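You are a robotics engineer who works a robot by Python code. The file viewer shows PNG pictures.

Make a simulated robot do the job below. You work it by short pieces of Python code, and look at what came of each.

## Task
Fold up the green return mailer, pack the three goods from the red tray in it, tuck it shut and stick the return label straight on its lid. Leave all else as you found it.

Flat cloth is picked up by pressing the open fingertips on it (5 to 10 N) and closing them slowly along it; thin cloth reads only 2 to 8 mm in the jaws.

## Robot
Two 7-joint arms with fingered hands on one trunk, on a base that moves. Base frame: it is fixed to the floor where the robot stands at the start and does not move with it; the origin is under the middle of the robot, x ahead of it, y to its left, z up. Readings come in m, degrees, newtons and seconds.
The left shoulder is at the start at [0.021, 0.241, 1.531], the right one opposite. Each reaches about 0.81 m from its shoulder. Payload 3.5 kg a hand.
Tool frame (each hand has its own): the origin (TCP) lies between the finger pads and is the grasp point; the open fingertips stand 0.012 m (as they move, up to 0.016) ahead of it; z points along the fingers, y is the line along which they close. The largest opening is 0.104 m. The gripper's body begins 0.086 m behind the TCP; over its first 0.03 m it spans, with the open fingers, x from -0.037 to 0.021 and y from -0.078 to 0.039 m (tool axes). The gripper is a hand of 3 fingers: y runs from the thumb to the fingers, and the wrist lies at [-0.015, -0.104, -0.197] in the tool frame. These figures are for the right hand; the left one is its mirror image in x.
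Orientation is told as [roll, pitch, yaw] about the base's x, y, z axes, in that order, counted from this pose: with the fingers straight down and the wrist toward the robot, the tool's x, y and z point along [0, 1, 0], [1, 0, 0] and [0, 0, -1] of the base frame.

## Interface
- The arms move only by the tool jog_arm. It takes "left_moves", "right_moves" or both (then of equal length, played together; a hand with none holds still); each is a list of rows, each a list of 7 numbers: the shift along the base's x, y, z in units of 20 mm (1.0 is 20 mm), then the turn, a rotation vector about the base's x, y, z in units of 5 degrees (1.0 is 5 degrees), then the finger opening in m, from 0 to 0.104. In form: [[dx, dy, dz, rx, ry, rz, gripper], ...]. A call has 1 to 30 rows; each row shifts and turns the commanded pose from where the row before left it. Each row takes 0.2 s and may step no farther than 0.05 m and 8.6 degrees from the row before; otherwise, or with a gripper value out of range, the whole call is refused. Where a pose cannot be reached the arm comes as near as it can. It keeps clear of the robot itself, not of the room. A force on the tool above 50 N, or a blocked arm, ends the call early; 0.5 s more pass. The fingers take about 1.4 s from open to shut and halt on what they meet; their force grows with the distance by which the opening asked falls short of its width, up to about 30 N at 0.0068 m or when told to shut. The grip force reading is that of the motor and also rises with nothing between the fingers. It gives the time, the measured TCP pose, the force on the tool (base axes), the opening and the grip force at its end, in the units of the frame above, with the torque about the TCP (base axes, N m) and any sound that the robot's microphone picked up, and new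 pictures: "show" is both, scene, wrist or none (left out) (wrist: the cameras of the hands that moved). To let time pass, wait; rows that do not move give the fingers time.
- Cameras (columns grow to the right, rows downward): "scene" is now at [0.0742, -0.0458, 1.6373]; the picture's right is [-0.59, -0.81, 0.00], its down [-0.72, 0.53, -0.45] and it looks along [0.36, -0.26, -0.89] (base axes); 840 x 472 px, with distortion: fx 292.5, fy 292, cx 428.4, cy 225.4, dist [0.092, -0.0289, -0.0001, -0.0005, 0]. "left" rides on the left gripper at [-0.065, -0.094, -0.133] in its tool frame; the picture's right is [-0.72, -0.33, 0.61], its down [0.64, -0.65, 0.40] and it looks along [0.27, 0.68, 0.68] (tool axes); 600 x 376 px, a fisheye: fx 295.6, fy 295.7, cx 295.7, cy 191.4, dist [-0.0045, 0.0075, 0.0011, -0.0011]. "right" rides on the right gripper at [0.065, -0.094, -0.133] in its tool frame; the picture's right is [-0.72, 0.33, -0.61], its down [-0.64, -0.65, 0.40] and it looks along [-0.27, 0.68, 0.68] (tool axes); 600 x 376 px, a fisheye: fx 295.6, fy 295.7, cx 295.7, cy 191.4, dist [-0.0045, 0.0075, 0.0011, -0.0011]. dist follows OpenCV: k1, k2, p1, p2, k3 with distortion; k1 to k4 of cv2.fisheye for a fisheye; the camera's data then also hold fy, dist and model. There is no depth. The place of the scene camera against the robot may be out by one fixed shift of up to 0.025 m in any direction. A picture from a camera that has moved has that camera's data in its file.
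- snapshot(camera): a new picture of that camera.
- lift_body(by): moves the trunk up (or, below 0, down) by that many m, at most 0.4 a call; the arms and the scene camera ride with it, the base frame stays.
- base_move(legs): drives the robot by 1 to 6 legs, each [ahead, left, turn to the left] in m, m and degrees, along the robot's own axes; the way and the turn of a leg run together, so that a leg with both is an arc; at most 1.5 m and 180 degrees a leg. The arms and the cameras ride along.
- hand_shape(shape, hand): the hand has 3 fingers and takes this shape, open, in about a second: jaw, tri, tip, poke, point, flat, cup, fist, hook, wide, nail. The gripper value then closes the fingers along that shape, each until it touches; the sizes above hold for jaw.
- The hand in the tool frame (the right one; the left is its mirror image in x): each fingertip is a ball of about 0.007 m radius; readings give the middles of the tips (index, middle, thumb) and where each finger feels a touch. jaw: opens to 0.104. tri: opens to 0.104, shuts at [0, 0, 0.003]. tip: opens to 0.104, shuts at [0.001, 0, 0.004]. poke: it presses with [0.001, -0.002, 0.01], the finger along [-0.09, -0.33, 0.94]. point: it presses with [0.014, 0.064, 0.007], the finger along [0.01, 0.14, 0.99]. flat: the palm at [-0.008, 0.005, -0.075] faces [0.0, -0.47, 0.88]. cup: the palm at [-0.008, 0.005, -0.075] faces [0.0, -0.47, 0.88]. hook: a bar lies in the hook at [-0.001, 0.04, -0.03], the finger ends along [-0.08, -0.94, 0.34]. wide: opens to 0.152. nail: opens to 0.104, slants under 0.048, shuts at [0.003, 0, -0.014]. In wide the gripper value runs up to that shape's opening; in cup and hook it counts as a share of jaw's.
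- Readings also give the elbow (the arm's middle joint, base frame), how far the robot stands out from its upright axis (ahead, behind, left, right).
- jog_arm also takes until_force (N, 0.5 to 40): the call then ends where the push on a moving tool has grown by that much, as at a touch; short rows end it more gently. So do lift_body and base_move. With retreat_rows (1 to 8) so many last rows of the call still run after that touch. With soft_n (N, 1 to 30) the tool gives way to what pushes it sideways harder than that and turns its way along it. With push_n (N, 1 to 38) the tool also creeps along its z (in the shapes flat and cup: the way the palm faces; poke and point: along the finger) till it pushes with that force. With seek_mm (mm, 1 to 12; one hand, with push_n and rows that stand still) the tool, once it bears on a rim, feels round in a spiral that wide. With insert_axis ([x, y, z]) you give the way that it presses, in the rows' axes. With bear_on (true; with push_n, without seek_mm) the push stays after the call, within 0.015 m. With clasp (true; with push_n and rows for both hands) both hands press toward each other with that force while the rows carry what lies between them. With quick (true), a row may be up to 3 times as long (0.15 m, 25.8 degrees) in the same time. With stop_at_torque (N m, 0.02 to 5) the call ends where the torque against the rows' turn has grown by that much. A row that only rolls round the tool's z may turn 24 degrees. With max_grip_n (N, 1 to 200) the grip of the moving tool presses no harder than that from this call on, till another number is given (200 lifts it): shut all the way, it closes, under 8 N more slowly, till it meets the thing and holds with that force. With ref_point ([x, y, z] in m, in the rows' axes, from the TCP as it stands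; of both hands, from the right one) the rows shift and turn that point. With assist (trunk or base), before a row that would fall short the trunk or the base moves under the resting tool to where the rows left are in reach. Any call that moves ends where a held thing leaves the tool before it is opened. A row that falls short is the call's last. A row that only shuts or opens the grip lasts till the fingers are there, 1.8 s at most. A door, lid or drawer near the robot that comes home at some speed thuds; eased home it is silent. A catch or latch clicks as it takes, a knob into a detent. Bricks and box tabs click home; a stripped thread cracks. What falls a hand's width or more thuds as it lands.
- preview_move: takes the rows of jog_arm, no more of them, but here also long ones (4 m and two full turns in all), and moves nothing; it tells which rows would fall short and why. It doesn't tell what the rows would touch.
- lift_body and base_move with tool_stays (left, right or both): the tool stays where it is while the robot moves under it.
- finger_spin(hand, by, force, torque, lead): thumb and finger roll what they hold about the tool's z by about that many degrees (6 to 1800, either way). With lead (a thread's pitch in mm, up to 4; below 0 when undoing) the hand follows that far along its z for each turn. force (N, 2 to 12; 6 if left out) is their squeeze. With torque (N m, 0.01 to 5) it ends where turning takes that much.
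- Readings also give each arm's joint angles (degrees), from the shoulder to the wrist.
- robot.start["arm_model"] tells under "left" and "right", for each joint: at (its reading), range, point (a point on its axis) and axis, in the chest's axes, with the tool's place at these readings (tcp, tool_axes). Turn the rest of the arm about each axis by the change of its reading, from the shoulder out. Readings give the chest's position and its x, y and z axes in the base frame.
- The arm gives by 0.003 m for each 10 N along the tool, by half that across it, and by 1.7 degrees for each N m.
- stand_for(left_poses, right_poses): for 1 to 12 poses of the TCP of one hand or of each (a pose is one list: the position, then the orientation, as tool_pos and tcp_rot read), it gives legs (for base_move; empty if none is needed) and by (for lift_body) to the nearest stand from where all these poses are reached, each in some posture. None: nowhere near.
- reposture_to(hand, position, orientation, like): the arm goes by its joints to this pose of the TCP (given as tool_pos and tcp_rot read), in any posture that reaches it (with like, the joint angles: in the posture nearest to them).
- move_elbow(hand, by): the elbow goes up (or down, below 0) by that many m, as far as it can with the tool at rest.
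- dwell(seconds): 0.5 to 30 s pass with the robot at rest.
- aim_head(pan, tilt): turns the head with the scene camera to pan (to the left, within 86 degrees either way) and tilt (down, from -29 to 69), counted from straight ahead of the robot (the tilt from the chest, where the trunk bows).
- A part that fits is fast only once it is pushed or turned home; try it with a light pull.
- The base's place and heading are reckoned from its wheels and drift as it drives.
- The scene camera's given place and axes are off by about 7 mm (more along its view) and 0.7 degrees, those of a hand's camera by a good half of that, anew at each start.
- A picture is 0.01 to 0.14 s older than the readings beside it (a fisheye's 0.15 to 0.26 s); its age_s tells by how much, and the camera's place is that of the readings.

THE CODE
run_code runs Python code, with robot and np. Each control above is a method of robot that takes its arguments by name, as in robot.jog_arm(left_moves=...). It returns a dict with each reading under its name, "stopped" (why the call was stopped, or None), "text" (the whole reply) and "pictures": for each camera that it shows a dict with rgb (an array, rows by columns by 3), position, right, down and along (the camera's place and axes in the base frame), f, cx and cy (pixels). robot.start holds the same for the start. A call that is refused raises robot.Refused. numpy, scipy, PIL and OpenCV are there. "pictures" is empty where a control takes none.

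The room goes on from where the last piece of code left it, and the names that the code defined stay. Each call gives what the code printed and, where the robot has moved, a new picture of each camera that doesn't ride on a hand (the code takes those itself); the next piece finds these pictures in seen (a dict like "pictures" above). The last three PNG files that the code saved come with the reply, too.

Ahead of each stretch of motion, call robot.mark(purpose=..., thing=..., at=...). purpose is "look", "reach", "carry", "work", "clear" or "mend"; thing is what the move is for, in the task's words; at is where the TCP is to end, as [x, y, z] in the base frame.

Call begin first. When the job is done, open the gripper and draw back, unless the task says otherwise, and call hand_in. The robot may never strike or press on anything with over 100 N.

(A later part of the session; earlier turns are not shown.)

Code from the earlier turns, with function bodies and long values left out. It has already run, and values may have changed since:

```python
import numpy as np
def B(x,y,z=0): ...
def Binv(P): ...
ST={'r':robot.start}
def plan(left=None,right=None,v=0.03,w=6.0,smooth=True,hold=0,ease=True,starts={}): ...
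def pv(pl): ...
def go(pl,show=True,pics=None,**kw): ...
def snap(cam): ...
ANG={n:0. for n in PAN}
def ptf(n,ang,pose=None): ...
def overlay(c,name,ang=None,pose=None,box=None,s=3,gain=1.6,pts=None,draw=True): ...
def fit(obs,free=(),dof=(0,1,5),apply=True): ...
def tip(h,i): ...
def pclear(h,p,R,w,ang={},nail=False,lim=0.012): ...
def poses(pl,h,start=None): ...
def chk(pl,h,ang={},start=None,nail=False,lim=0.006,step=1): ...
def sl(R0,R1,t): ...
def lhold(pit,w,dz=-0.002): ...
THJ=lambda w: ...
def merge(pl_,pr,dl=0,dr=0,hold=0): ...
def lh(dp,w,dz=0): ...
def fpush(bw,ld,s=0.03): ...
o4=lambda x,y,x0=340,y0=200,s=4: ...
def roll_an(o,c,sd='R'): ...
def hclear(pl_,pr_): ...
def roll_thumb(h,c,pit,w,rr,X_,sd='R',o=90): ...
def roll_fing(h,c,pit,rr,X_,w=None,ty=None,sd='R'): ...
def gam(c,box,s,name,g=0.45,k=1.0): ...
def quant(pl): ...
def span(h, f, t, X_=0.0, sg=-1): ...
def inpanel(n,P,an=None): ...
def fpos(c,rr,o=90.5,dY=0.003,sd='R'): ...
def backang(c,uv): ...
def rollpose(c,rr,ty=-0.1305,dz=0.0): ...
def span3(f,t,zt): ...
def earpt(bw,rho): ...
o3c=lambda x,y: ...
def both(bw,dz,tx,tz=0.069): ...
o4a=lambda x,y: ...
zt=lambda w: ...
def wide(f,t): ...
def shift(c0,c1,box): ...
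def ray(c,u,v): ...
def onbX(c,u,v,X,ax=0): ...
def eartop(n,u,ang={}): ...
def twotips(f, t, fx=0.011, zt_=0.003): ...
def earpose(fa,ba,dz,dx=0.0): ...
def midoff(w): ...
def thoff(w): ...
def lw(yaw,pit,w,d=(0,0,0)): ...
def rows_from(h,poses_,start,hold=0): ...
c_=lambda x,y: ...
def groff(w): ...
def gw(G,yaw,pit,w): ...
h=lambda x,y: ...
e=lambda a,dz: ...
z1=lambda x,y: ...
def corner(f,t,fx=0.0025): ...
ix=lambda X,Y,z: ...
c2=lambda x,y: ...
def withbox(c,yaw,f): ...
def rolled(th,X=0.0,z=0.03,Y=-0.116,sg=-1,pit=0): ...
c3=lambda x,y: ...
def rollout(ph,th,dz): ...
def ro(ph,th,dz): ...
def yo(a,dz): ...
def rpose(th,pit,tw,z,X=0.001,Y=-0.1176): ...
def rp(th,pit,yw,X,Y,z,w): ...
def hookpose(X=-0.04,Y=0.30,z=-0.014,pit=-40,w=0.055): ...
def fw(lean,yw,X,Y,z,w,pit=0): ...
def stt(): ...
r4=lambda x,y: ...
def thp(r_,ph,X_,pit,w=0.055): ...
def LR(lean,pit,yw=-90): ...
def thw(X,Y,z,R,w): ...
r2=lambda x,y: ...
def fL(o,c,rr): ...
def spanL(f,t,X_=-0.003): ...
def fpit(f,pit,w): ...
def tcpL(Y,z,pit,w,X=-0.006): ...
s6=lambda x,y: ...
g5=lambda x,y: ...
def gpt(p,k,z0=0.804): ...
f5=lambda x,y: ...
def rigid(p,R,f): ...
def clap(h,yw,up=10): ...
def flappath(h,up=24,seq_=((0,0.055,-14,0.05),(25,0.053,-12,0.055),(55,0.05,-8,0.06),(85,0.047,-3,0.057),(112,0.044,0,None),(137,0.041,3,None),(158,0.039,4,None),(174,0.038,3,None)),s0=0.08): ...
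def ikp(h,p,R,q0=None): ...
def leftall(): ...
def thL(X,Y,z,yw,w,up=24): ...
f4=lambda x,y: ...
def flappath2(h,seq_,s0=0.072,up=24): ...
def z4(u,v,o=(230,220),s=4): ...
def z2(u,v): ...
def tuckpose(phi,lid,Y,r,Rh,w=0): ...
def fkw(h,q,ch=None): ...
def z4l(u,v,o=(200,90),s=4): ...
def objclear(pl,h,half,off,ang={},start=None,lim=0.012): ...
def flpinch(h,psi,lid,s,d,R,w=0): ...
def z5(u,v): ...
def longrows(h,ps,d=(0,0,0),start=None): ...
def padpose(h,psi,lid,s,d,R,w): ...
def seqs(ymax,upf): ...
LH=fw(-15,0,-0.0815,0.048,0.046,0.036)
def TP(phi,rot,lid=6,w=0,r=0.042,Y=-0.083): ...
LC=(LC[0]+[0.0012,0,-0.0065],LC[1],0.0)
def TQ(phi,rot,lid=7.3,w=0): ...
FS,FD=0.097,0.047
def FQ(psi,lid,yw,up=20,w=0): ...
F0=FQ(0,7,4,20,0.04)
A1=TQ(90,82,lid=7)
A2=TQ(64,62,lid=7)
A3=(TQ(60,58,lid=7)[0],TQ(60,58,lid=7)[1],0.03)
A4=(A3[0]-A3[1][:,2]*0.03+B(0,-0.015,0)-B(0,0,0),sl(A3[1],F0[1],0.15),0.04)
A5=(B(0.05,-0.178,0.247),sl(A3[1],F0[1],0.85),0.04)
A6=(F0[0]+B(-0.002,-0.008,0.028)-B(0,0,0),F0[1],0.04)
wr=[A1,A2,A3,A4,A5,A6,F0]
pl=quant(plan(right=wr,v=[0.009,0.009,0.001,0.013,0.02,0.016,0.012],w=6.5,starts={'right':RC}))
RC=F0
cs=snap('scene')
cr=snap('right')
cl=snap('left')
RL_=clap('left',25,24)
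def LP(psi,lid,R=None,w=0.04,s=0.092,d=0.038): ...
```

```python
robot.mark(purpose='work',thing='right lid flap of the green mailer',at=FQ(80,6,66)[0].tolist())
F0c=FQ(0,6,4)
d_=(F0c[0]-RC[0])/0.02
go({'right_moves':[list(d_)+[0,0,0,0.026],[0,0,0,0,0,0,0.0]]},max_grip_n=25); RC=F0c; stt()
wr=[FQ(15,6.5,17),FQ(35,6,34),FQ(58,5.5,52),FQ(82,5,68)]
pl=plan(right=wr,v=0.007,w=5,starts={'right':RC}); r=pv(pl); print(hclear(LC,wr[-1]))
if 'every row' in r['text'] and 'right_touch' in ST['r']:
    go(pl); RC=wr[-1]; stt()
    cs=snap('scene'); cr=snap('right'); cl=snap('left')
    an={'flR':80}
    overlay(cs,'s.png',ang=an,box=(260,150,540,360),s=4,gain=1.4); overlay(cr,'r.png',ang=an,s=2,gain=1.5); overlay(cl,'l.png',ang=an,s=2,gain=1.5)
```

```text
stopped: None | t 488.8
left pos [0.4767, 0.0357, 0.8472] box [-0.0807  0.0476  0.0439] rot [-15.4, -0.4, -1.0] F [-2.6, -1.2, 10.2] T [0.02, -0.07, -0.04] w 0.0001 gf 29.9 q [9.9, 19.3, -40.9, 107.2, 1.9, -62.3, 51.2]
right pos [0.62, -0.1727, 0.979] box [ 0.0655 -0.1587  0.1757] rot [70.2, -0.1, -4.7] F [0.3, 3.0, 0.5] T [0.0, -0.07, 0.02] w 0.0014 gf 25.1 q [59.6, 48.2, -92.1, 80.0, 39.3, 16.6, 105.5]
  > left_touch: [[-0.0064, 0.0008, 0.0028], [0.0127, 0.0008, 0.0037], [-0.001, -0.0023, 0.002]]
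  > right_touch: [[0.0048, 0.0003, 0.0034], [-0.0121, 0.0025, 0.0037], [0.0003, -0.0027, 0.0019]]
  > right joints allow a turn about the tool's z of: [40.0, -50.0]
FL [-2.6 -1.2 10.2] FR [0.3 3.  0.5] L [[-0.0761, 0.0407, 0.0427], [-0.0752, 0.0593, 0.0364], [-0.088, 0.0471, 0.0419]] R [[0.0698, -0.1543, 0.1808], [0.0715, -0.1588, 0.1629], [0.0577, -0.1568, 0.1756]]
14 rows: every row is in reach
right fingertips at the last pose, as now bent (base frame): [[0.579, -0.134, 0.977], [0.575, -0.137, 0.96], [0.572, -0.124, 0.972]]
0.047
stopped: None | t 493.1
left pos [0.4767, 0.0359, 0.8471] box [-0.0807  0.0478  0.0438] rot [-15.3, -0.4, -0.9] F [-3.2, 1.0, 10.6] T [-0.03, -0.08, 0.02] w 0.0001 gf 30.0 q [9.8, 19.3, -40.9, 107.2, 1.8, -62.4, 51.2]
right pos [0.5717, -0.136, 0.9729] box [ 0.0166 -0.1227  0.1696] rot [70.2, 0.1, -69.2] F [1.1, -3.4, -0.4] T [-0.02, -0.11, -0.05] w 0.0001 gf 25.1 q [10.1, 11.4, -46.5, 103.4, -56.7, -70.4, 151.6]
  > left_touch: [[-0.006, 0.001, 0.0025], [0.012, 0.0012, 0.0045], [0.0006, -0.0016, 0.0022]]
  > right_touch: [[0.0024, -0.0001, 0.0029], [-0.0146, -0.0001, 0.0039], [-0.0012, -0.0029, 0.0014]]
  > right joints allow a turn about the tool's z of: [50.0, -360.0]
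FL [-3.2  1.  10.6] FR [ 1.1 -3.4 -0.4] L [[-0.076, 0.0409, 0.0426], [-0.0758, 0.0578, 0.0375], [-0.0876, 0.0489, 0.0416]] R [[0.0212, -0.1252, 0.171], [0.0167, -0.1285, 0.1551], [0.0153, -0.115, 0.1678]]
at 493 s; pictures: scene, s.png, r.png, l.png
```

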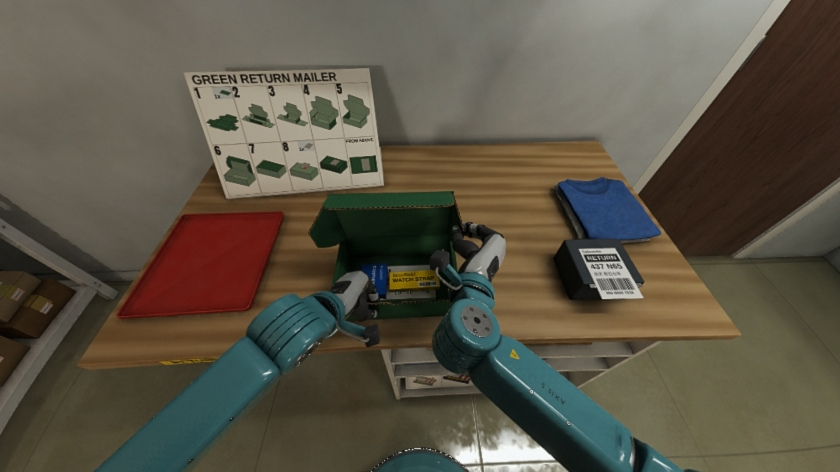

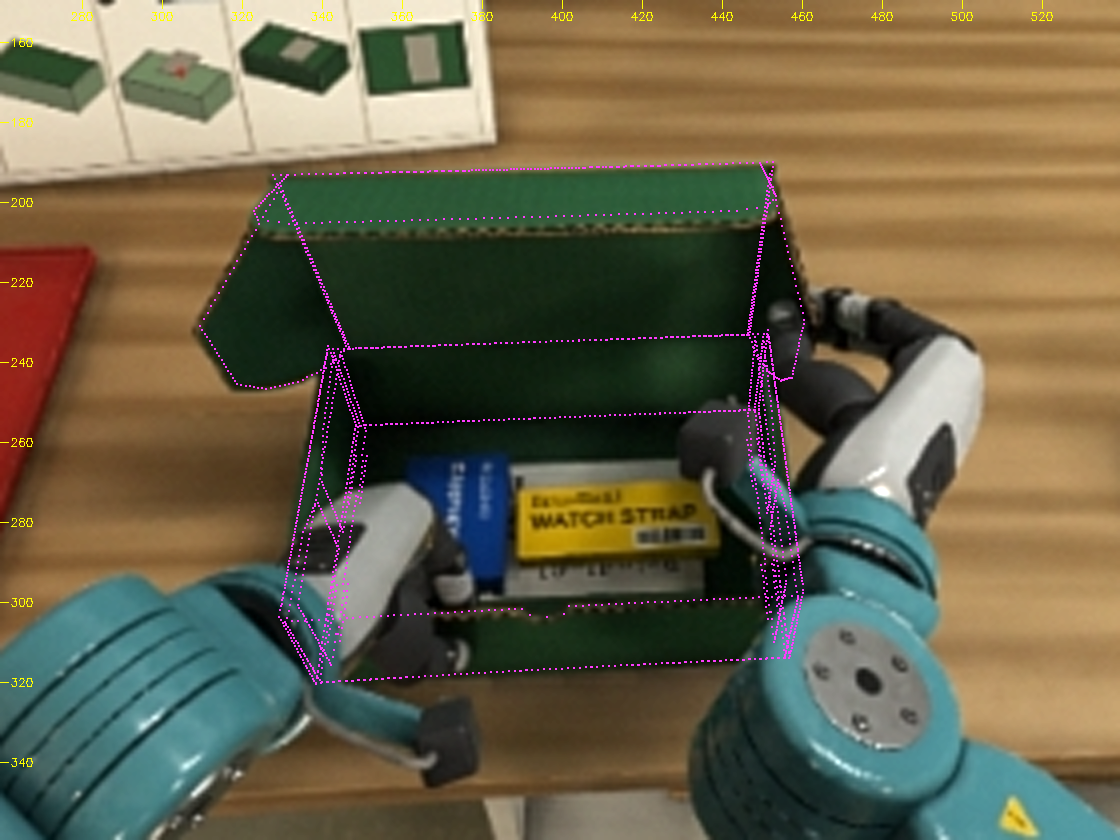

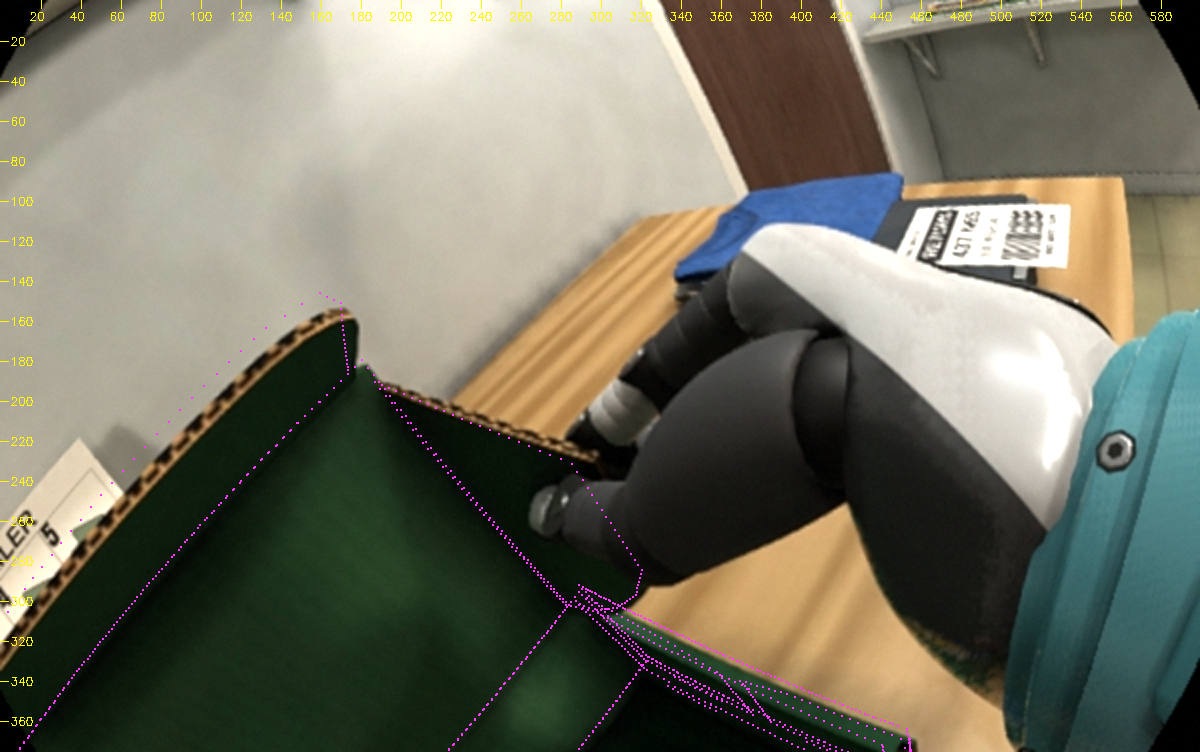

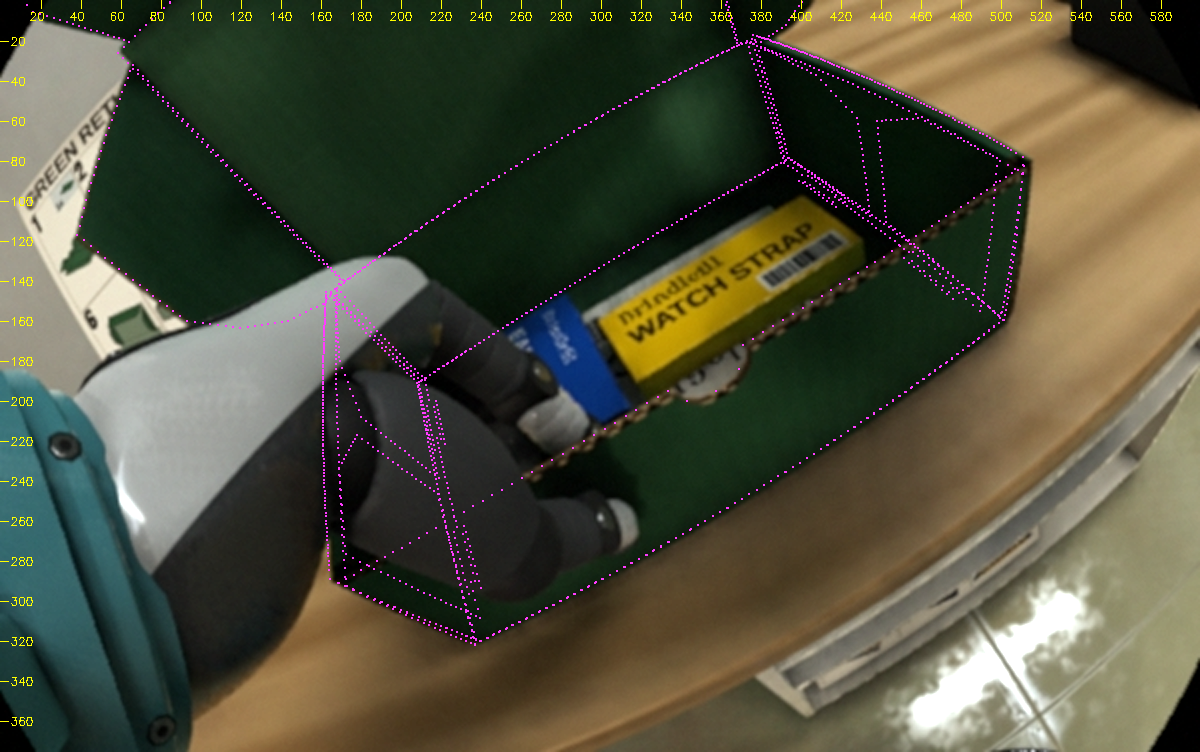

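```python
ANG.update(lid=6.3,tuck=60,flL=59)
wr=[FQ(66,6,62),FQ(50,7,55)]
plR=plan(right=wr,v=0.005,w=3,starts={'right':RC})
L0=LP(50,6.5)
R0=LC[1]; up_=-R0[:,2]
wl=[(LC[0]+[-0.001,0,0.0055],R0,0.0),(LC[0]+[-0.002,0,0.006]+up_*0.004,R0,0.026),(LC[0]+[-0.003,0,0.006]+up_*0.06,R0,0.034),(B(-0.06,0.145,0.15),sl(R0,RL_,0.55),0.04),(L0[0]+B(-0.012,0.02,0)-B(0,0,0),RL_,0.04),L0]
plL=quant(plan(left=wl,v=[0.008,0.002,0.02,0.026,0.02,0.01],w=6.5,starts={'left':LC}))
pl=merge(plL,plR,len(plR['right_moves'])-1,0); pv(pl); chk(pl,'left',{},LC,lim=0.009); print(np.round([x[6] for x in pl['left_moves']],3), np.round(Binv(L0[0]),3))
print(min(hclear(a,b) for a,b in zip(poses(pl,'left',LC),poses(pl,'right',RC))))
for ymax in (80,74):
    Rr=wr+[wr[-1]]*4+[FQ(80,6,68),FQ(98,7,ymax),FQ(97,20,ymax),FQ(96,32,ymax,17),FQ(93,44,ymax,14)]
    L_=[LC,LC,wl[2],wl[3],wl[4],L0,LP(80,6),LP(98,7),LP(97,20),LP(96,32),LP(93,44)]
    r=robot.preview_move(left_moves=longrows('left',L_),right_moves=longrows('right',Rr)); print(ymax,r['text'].split('\nleft fingertips')[0])
```

```text
24 rows: every row is in reach
left fingertips at the last pose, as now bent (base frame): [[0.582, 0.118, 0.976], [0.579, 0.124, 0.959], [0.569, 0.116, 0.97]]
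right fingertips at the last pose, as now bent (base frame): [[0.586, -0.157, 0.973], [0.582, -0.161, 0.958], [0.577, -0.148, 0.971]]
   0 [-0.08   0.048  0.04 ] 0.0 {'front': (-0.003, 40)}
   1 [-0.08   0.048  0.04 ] 0.0 {'front': (-0.003, 40)}
   2 [-0.08   0.048  0.04 ] 0.0 {'front': (-0.003, 40)}
   3 [-0.08   0.048  0.04 ] 0.0 {'front': (-0.003, 40)}
   4 [-0.08   0.048  0.04 ] 0.0 {'front': (-0.003, 40)}
   5 [-0.08   0.048  0.04 ] 0.0 {'front': (-0.003, 40)}
   6 [-0.081  0.048  0.044] 0.0 {'front': (-0.0024, 40)}
   7 [-0.082  0.048  0.047] 0.009 {'front': (0.0026, 60)}
   8 [-0.082  0.049  0.048] 0.02 {'front': (0.0079, 60)}
   18 [-0.031  0.15   0.162] 0.04 {'flL': (0.008, 50)}
   19 [-0.01   0.152  0.166] 0.04 {'flL': (0.0058, 50)}
   23 [0.017 0.133 0.169] 0.04 {'flL': (0.0051, 50)}
[0.    0.    0.    0.    0.    0.    0.    0.009 0.02  0.03  0.03  0.036
 0.036 0.036 0.04  0.04  0.04  0.04  0.04  0.04  0.04  0.04  0.04  0.04 ] [0.017 0.133 0.169]
0.053
80 every row is in reach
74 every row is in reach
at 493 s; pictures: scene
```

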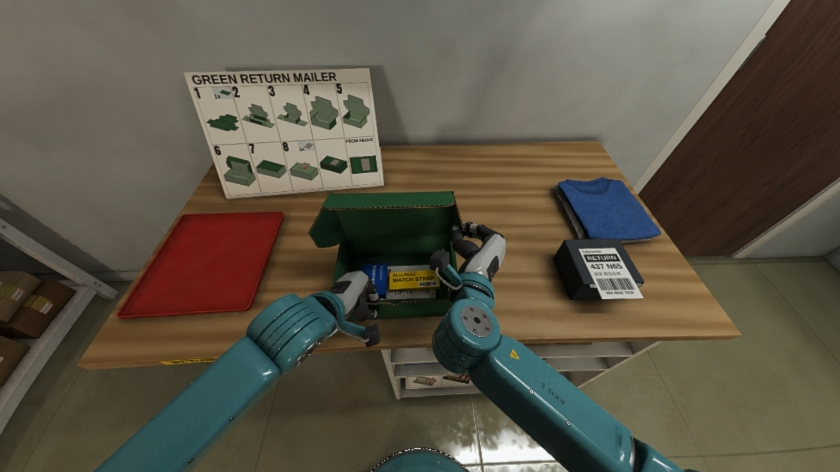

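```python
wl[3]=(B(-0.06,0.155,0.15),sl(R0,RL_,0.55),0.04); wl[4]=(L0[0]+B(-0.004,0.026,0)-B(0,0,0),RL_,0.04)
plL=quant(plan(left=wl,v=[0.008,0.002,0.02,0.026,0.02,0.01],w=6.5,starts={'left':LC}))
pl=merge(plL,plR,len(plR['right_moves'])-1,0); r=pv(pl); chk({'left_moves':pl['left_moves']},'left',{},LC,lim=0.0075)
if 'every row' in r['text']:
    robot.mark(purpose='reach',thing='left lid flap of the green mailer',at=L0[0].tolist())
    go(pl); LC=L0; RC=wr[-1]; stt()
    cs=snap('scene'); cr=snap('right'); cl=snap('left')
    an={'flR':52}
    overlay(cs,'s.png',ang=an,box=(260,150,540,360),s=4,gain=1.4); overlay(cr,'r.png',ang=an,s=2,gain=1.5); overlay(cl,'l.png',ang=an,s=2,gain=1.5)
```

```text
25 rows: every row is in reach
left fingertips at the last pose, as now bent (base frame): [[0.582, 0.118, 0.976], [0.579, 0.124, 0.959], [0.569, 0.116, 0.97]]
right fingertips at the last pose, as now bent (base frame): [[0.586, -0.157, 0.973], [0.582, -0.161, 0.958], [0.577, -0.148, 0.971]]
   0 [-0.08   0.048  0.04 ] 0.0 {'front': (-0.003, 40)}
   1 [-0.08   0.048  0.04 ] 0.0 {'front': (-0.003, 40)}
   2 [-0.08   0.048  0.04 ] 0.0 {'front': (-0.003, 40)}
   3 [-0.08   0.048  0.04 ] 0.0 {'front': (-0.003, 40)}
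   4 [-0.08   0.048  0.04 ] 0.0 {'front': (-0.003, 40)}
   5 [-0.08   0.048  0.04 ] 0.0 {'front': (-0.003, 40)}
   6 [-0.081  0.048  0.044] 0.0 {'front': (-0.0024, 40)}
   7 [-0.082  0.048  0.047] 0.008 {'front': (0.0023, 40)}
   8 [-0.082  0.049  0.048] 0.019 {'front': (0.0074, 60)}
   24 [0.017 0.133 0.169] 0.04 {'flL': (0.0051, 50)}
stopped: None | t 498.5
left pos [0.5743, 0.1206, 0.9726] box [0.0157 0.1339 0.1693] rot [-66.3, 0.0, 24.0] F [-0.3, -0.2, -0.4] T [0.01, 0.02, 0.02] w 0.0399 gf 0.0 q [2.7, 25.0, -14.5, 105.9, 38.4, -27.2, 60.2]
right pos [0.5793, -0.1545, 0.9741] box [ 0.0245 -0.1411  0.1708] rot [70.3, 0.0, -55.7] F [-0.8, 1.1, 3.2] T [-0.04, -0.03, 0.02] w 0.0011 gf 25.1 q [10.4, 24.1, -44.3, 108.6, -44.6, -55.9, 149.3]
  > right_touch: [[0.0015, -0.0014, 0.0023], [-0.0136, 0.0011, 0.0027], [-0.002, -0.0029, 0.002]]
  > left joints allow a turn about the tool's z of: [320.0, -150.0]
  > right joints allow a turn about the tool's z of: [130.0, -320.0]
FL [-0.3 -0.2 -0.4] FR [-0.8  1.1  3.2] L [[0.0427, 0.1404, 0.1736], [0.0393, 0.1464, 0.1573], [-0.0085, 0.1199, 0.168]] R [[0.0284, -0.1423, 0.1717], [0.0259, -0.1461, 0.1578], [0.0205, -0.1339, 0.1674]]
at 498 s; pictures: scene, s.png, r.png, l.png
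```

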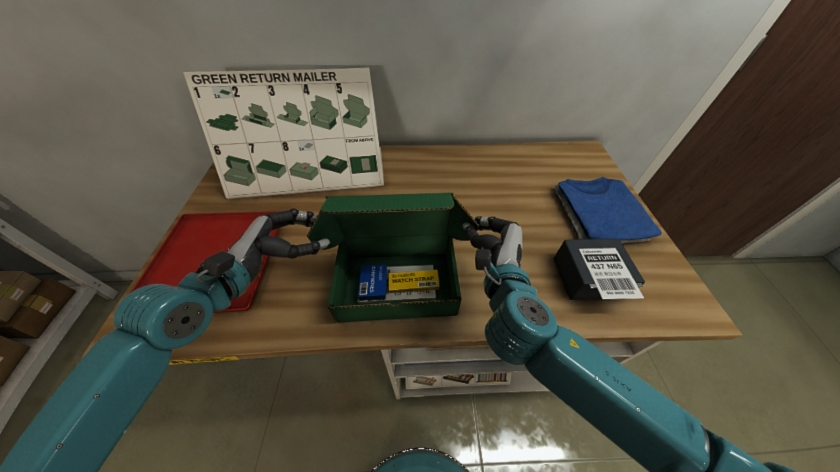

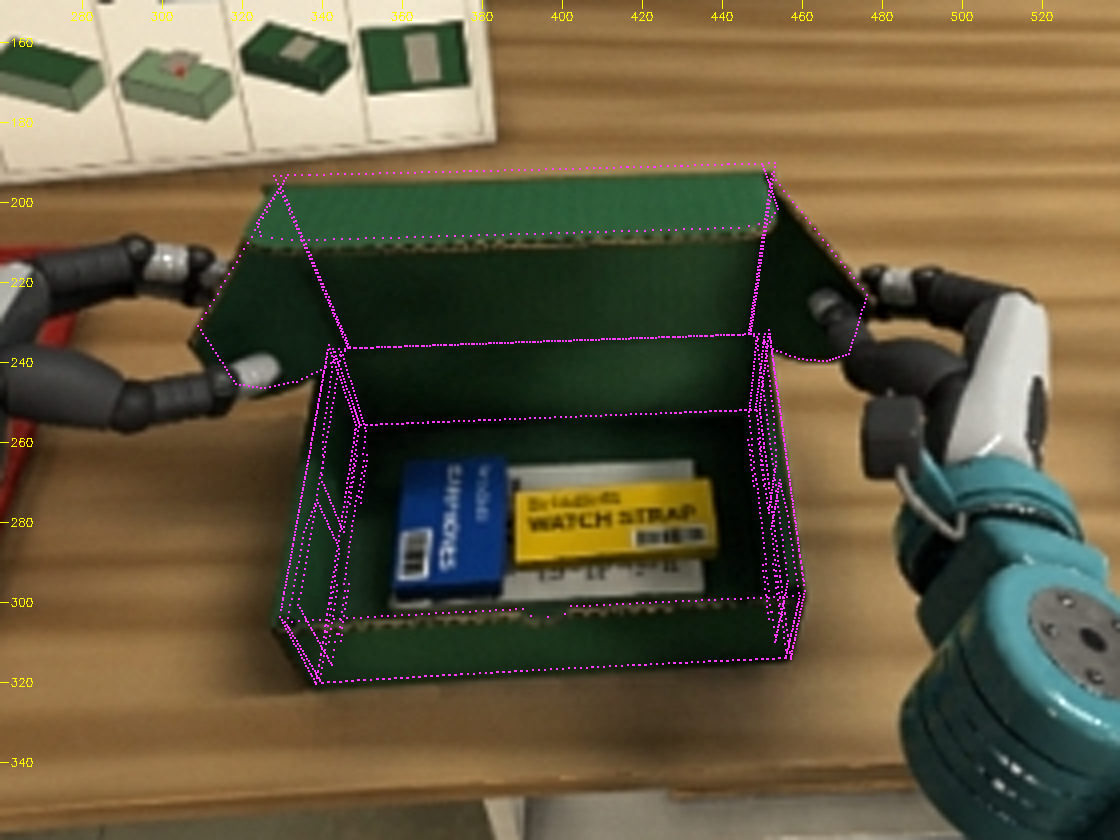

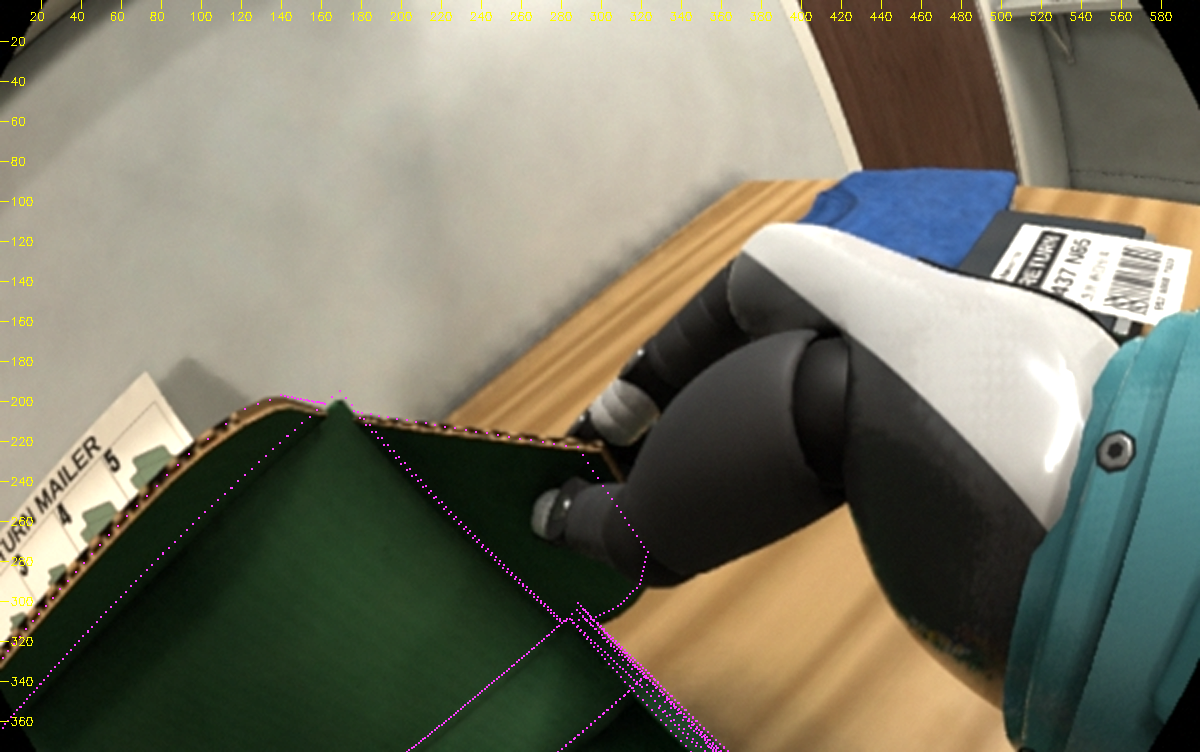

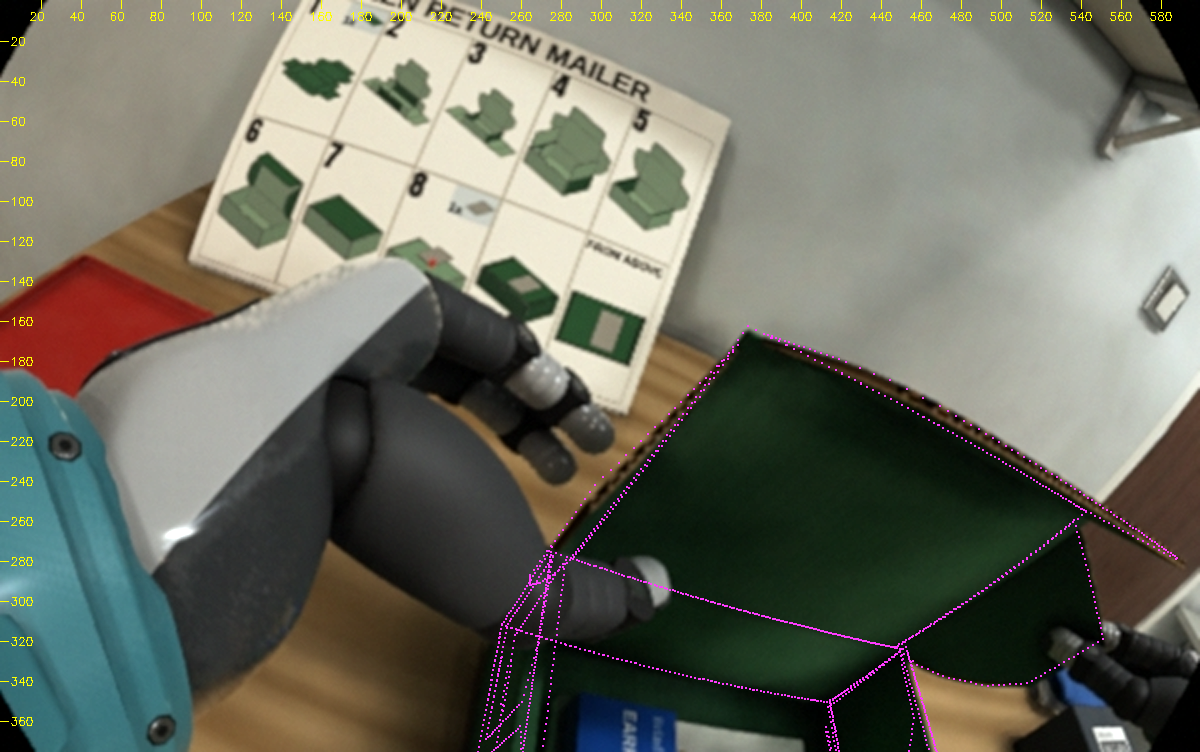

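```python
o=(260,150)
def zs(u,v): return z4(u,v,o=(260,150),s=4)
obs=[(cs,'tcL',*zs(266,186)),(cs,'tcR',*zs(775,171)),(cs,'ftL',*zs(190,343)),(cs,'ftR',*zs(868,300)),(cs,'fwL',*zs(275,628)),(cs,'FL',*zs(316,686)),(cs,'fwR',*zs(803,600)),(cs,'FR',*zs(790,660)),
 (cl,'tcL',*z2(746,329)),(cl,'ftR',*z2(1104,640)),(cr,'tcR',*z2(341,399)),(cr,'ftR',*z2(606,446))]
fit(obs,free=['lid','flL','flR','front'],dof=(0,1,5),apply=True)
Yb=B(0,1,0)-B(0,0,0); Xb=B(1,0,0)-B(0,0,0)
pm=(tip('right',0)+tip('right',1))/4+tip('right',2)/2
Rp,t=ptf('flR',ANG); q=(pm-t)@Rp; print('pinch s,d,n',np.round([q[0]-0.155,-q[1]-0.11,q[2]],4))
print('cmd',np.round(Binv(RC[0]),4),np.round(Binv(FQ(ANG['flR'],ANG['lid'],55)[0]),4))
```

```text
pose [-0.0011  0.0006  0.      0.      0.      0.0466] {'lid': np.float64(8.2), 'flL': np.float64(58.6), 'flR': np.float64(48.7), 'front': np.float64(86.5)}
res [[1.5, -0.1], [-0.7, 0.4], [0.5, -1.5], [1.4, 0.1], [1.7, -0.1], [-0.5, -0.4], [-1.1, 0.3], [-0.3, -0.3], [2.3, 3.7], [0.3, 1.9], [-1.4, 0.6], [-6.4, -0.3]]
{'c': array([ 0.5557, -0.0124,  0.8033]), 'yaw': np.float64(-0.7522761131118597)}
pinch s,d,n [0.0968 0.0477 0.0024]
cmd [ 0.0274 -0.1434  0.1687] [ 0.0253 -0.1436  0.1677]
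at 498 s; pictures: none, as the robot has not moved
```

```python
wr=[FQ(58,8.5,60),FQ(80,10.5,70),FQ(102,13,80)]
wl=[LP(66,8.5),LP(87,10.5),LP(106,13)]
pl=plan(left=wl,right=wr,v=0.0055,w=3,starts={'left':LC,'right':RC}); r=pv(pl)
if 'every row' in r['text']:
    robot.mark(purpose='work',thing='lid flaps and lid of the green mailer',at=wr[-1][0].tolist())
    go(pl); LC=wl[-1]; RC=wr[-1]; stt()
    cs=snap('scene'); cr=snap('right'); cl=snap('left')
    an={'flR':98,'flL':98,'lid':13}
    overlay(cs,'s.png',ang=an,box=(260,150,540,360),s=4,gain=1.4); overlay(cr,'r.png',ang=an,s=2,gain=1.5); overlay(cl,'l.png',ang=an,s=2,gain=1.5)
```

```text
11 rows: every row is in reach
left fingertips at the last pose, as now bent (base frame): [[0.574, 0.097, 0.967], [0.571, 0.103, 0.951], [0.522, 0.077, 0.962]]
right fingertips at the last pose, as now bent (base frame): [[0.563, -0.117, 0.965], [0.559, -0.119, 0.952], [0.559, -0.106, 0.961]]
stopped: None | t 501.3
left pos [0.546, 0.0914, 0.9642] box [-0.0111  0.1037  0.1609] rot [-66.3, 0.1, 24.1] F [-0.9, 2.8, -0.8] T [-0.03, -0.01, 0.06] w 0.0401 gf 0.1 q [-2.7, 19.5, -14.1, 110.0, 31.5, -28.0, 60.4]
right pos [0.5594, -0.1141, 0.9651] box [ 0.005  -0.1016  0.1618] rot [70.3, 0.2, -80.9] F [0.2, -2.7, 3.3] T [-0.09, 0.0, -0.06] w 0.0021 gf 24.9 q [9.7, -0.7, -47.0, 93.8, -68.1, -80.1, 156.1]
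  > left_touch: [[-0.0102, 0.0269, 0.0117], -, -]
  > right_touch: [[0.0058, 0.0022, 0.0034], [-0.0136, 0.0005, 0.0045], [-0.0001, -0.0023, 0.0014]]
  > left joints allow a turn about the tool's z of: [320.0, -150.0]
  > right joints allow a turn about the tool's z of: [10.0, -360.0]
FL [-0.9  2.8 -0.8] FR [ 0.2 -2.7  3.3] L [[0.0138, 0.1086, 0.1642], [0.0125, 0.1162, 0.1488], [-0.0352, 0.0897, 0.1597]] R [[0.0111, -0.1073, 0.1656], [0.0038, -0.1056, 0.1496], [0.0055, -0.0945, 0.1611]]
at 501 s; pictures: scene, s.png, r.png, l.png
```

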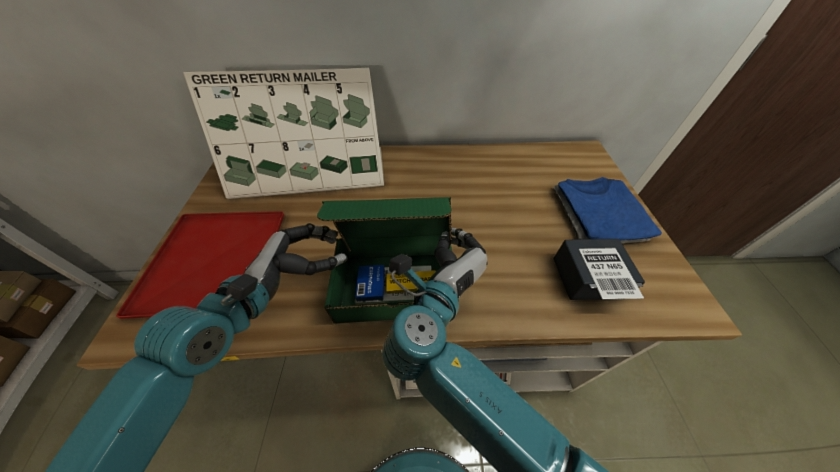

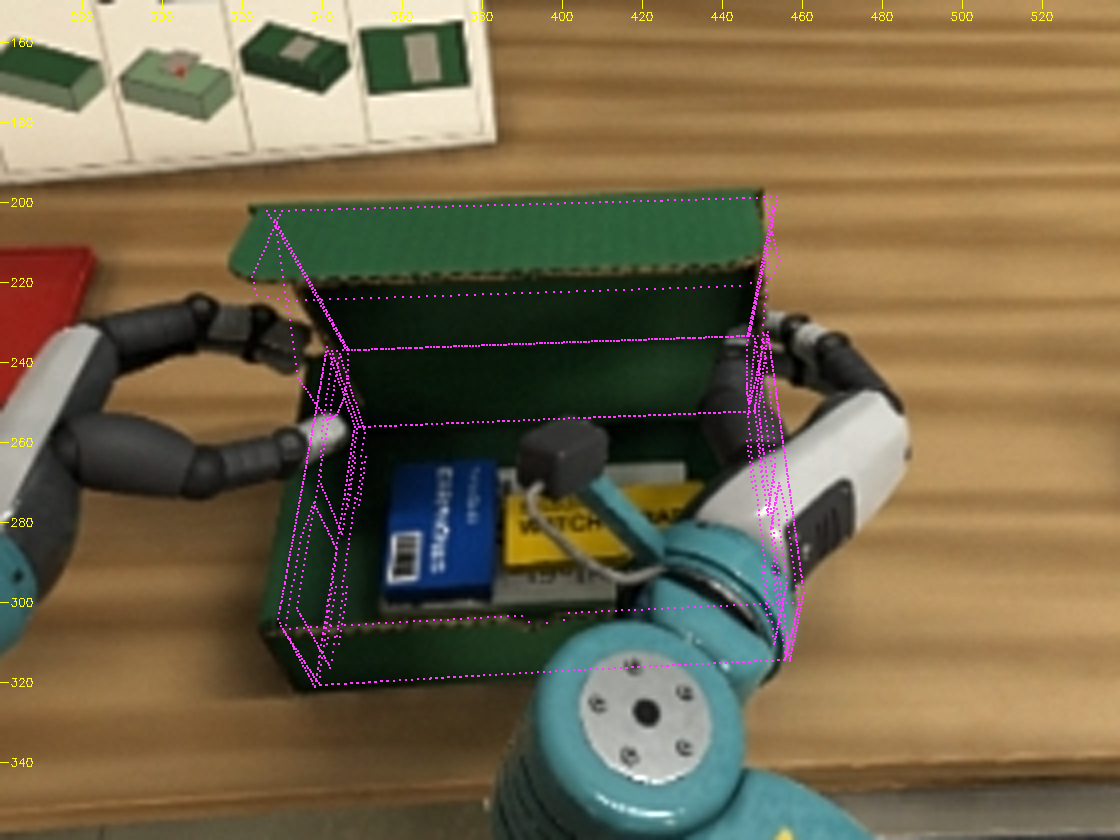

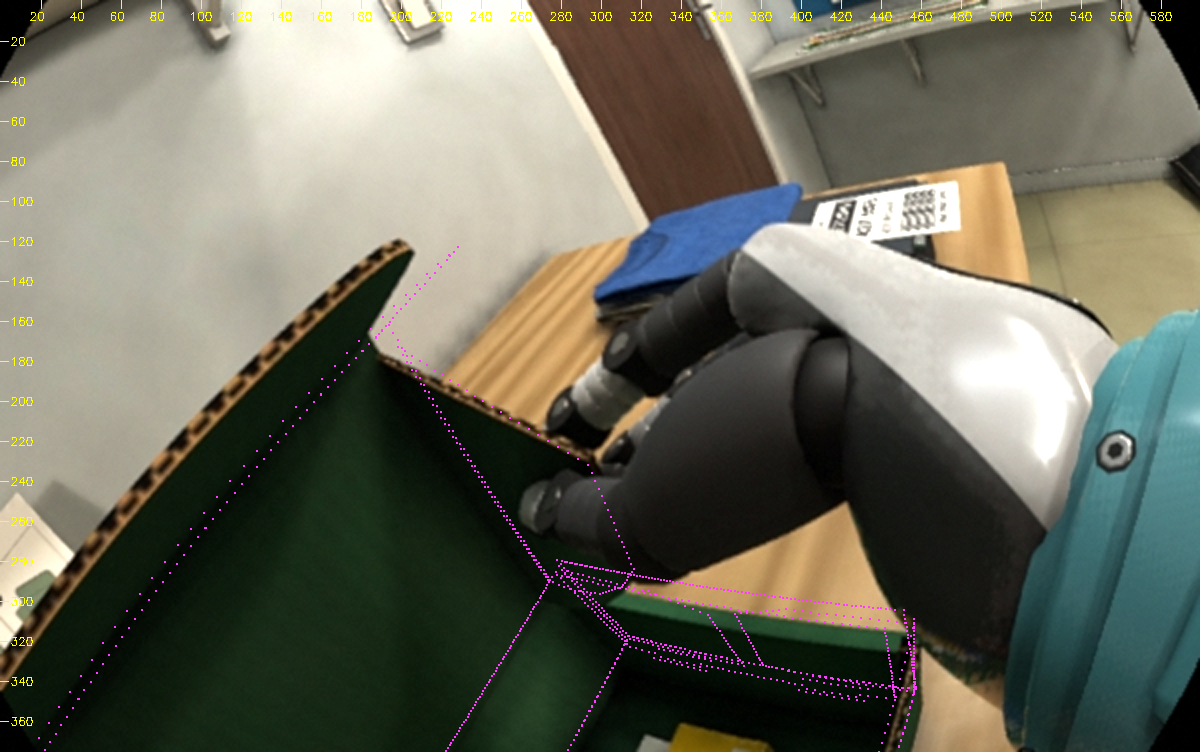

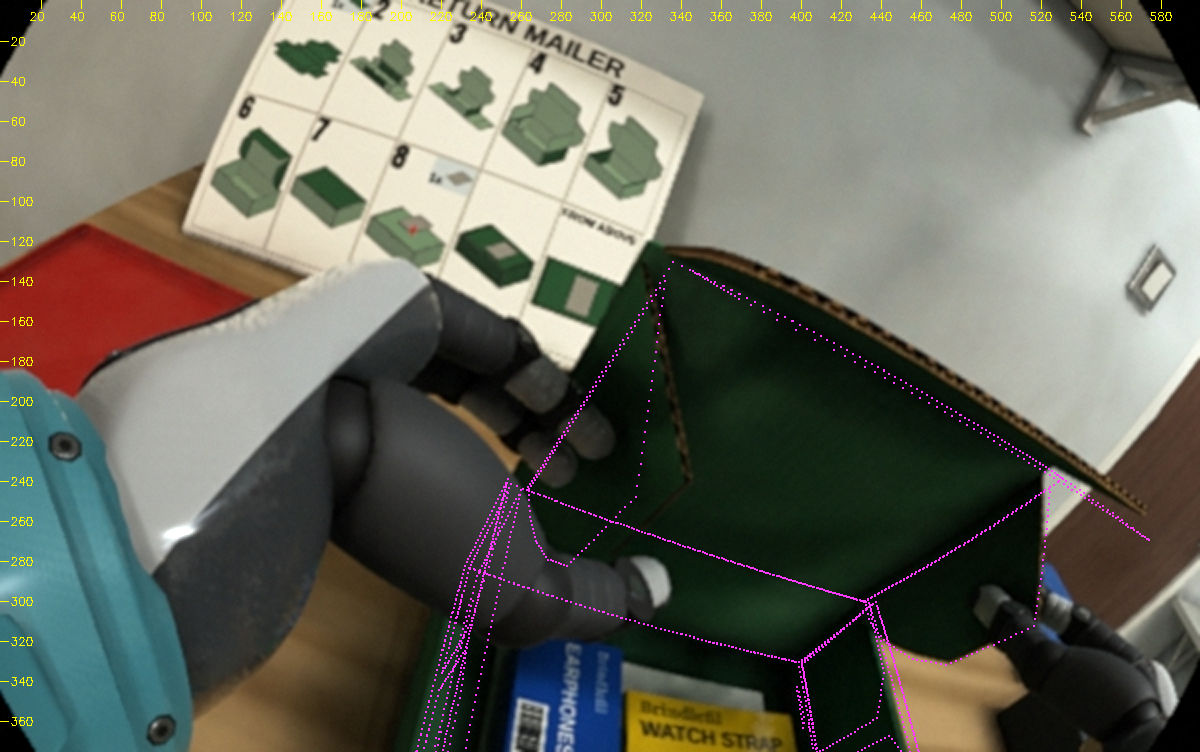

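```python
ANG.update(flL=110,flR=92,lid=12)
obs=[(cs,'tcL',*zs(249,207)),(cs,'tcR',*zs(764,190)),(cs,'fwL',*zs(261,631)),(cs,'FL',*zs(299,690)),
 (cl,'tcL',*z2(650,240)),(cl,'ftL',*z2(690,480)),(cl,'ftR',*z2(1040,625)),(cl,'tcR',*z2(1050,466)),(cr,'tcR',*z2(369,331)),(cr,'ftR',*z2(598,460)),(cr,'ofR',*z2(905,632))]
pose,an=fit(obs,free=['lid','flL','flR','front'],dof=(0,1,5),apply=False)
an={**an,'tuck':57}
overlay(cs,'s.png',ang=an,pose=pose,box=(260,150,540,360),s=4,gain=1.6); overlay(cr,'r.png',ang=an,pose=pose,s=2,gain=2); overlay(cl,'l.png',ang=an,pose=pose,s=2,gain=2.2)
```

```text
pose [-0.0013  0.008   0.      0.      0.     -0.7466] {'lid': np.float64(11.7), 'flL': np.float64(119.4), 'flR': np.float64(90.9), 'front': np.float64(85.7)}
res [[0.7, -0.9], [-1.6, 1.1], [-0.0, -0.0], [-0.8, -1.2], [2.5, 3.1], [0.1, 1.2], [-0.5, 0.1], [2.3, 2.2], [-1.1, 4.5], [-4.7, -1.2], [0.2, 1.1]]
at 501 s; pictures: s.png, r.png, l.png
```

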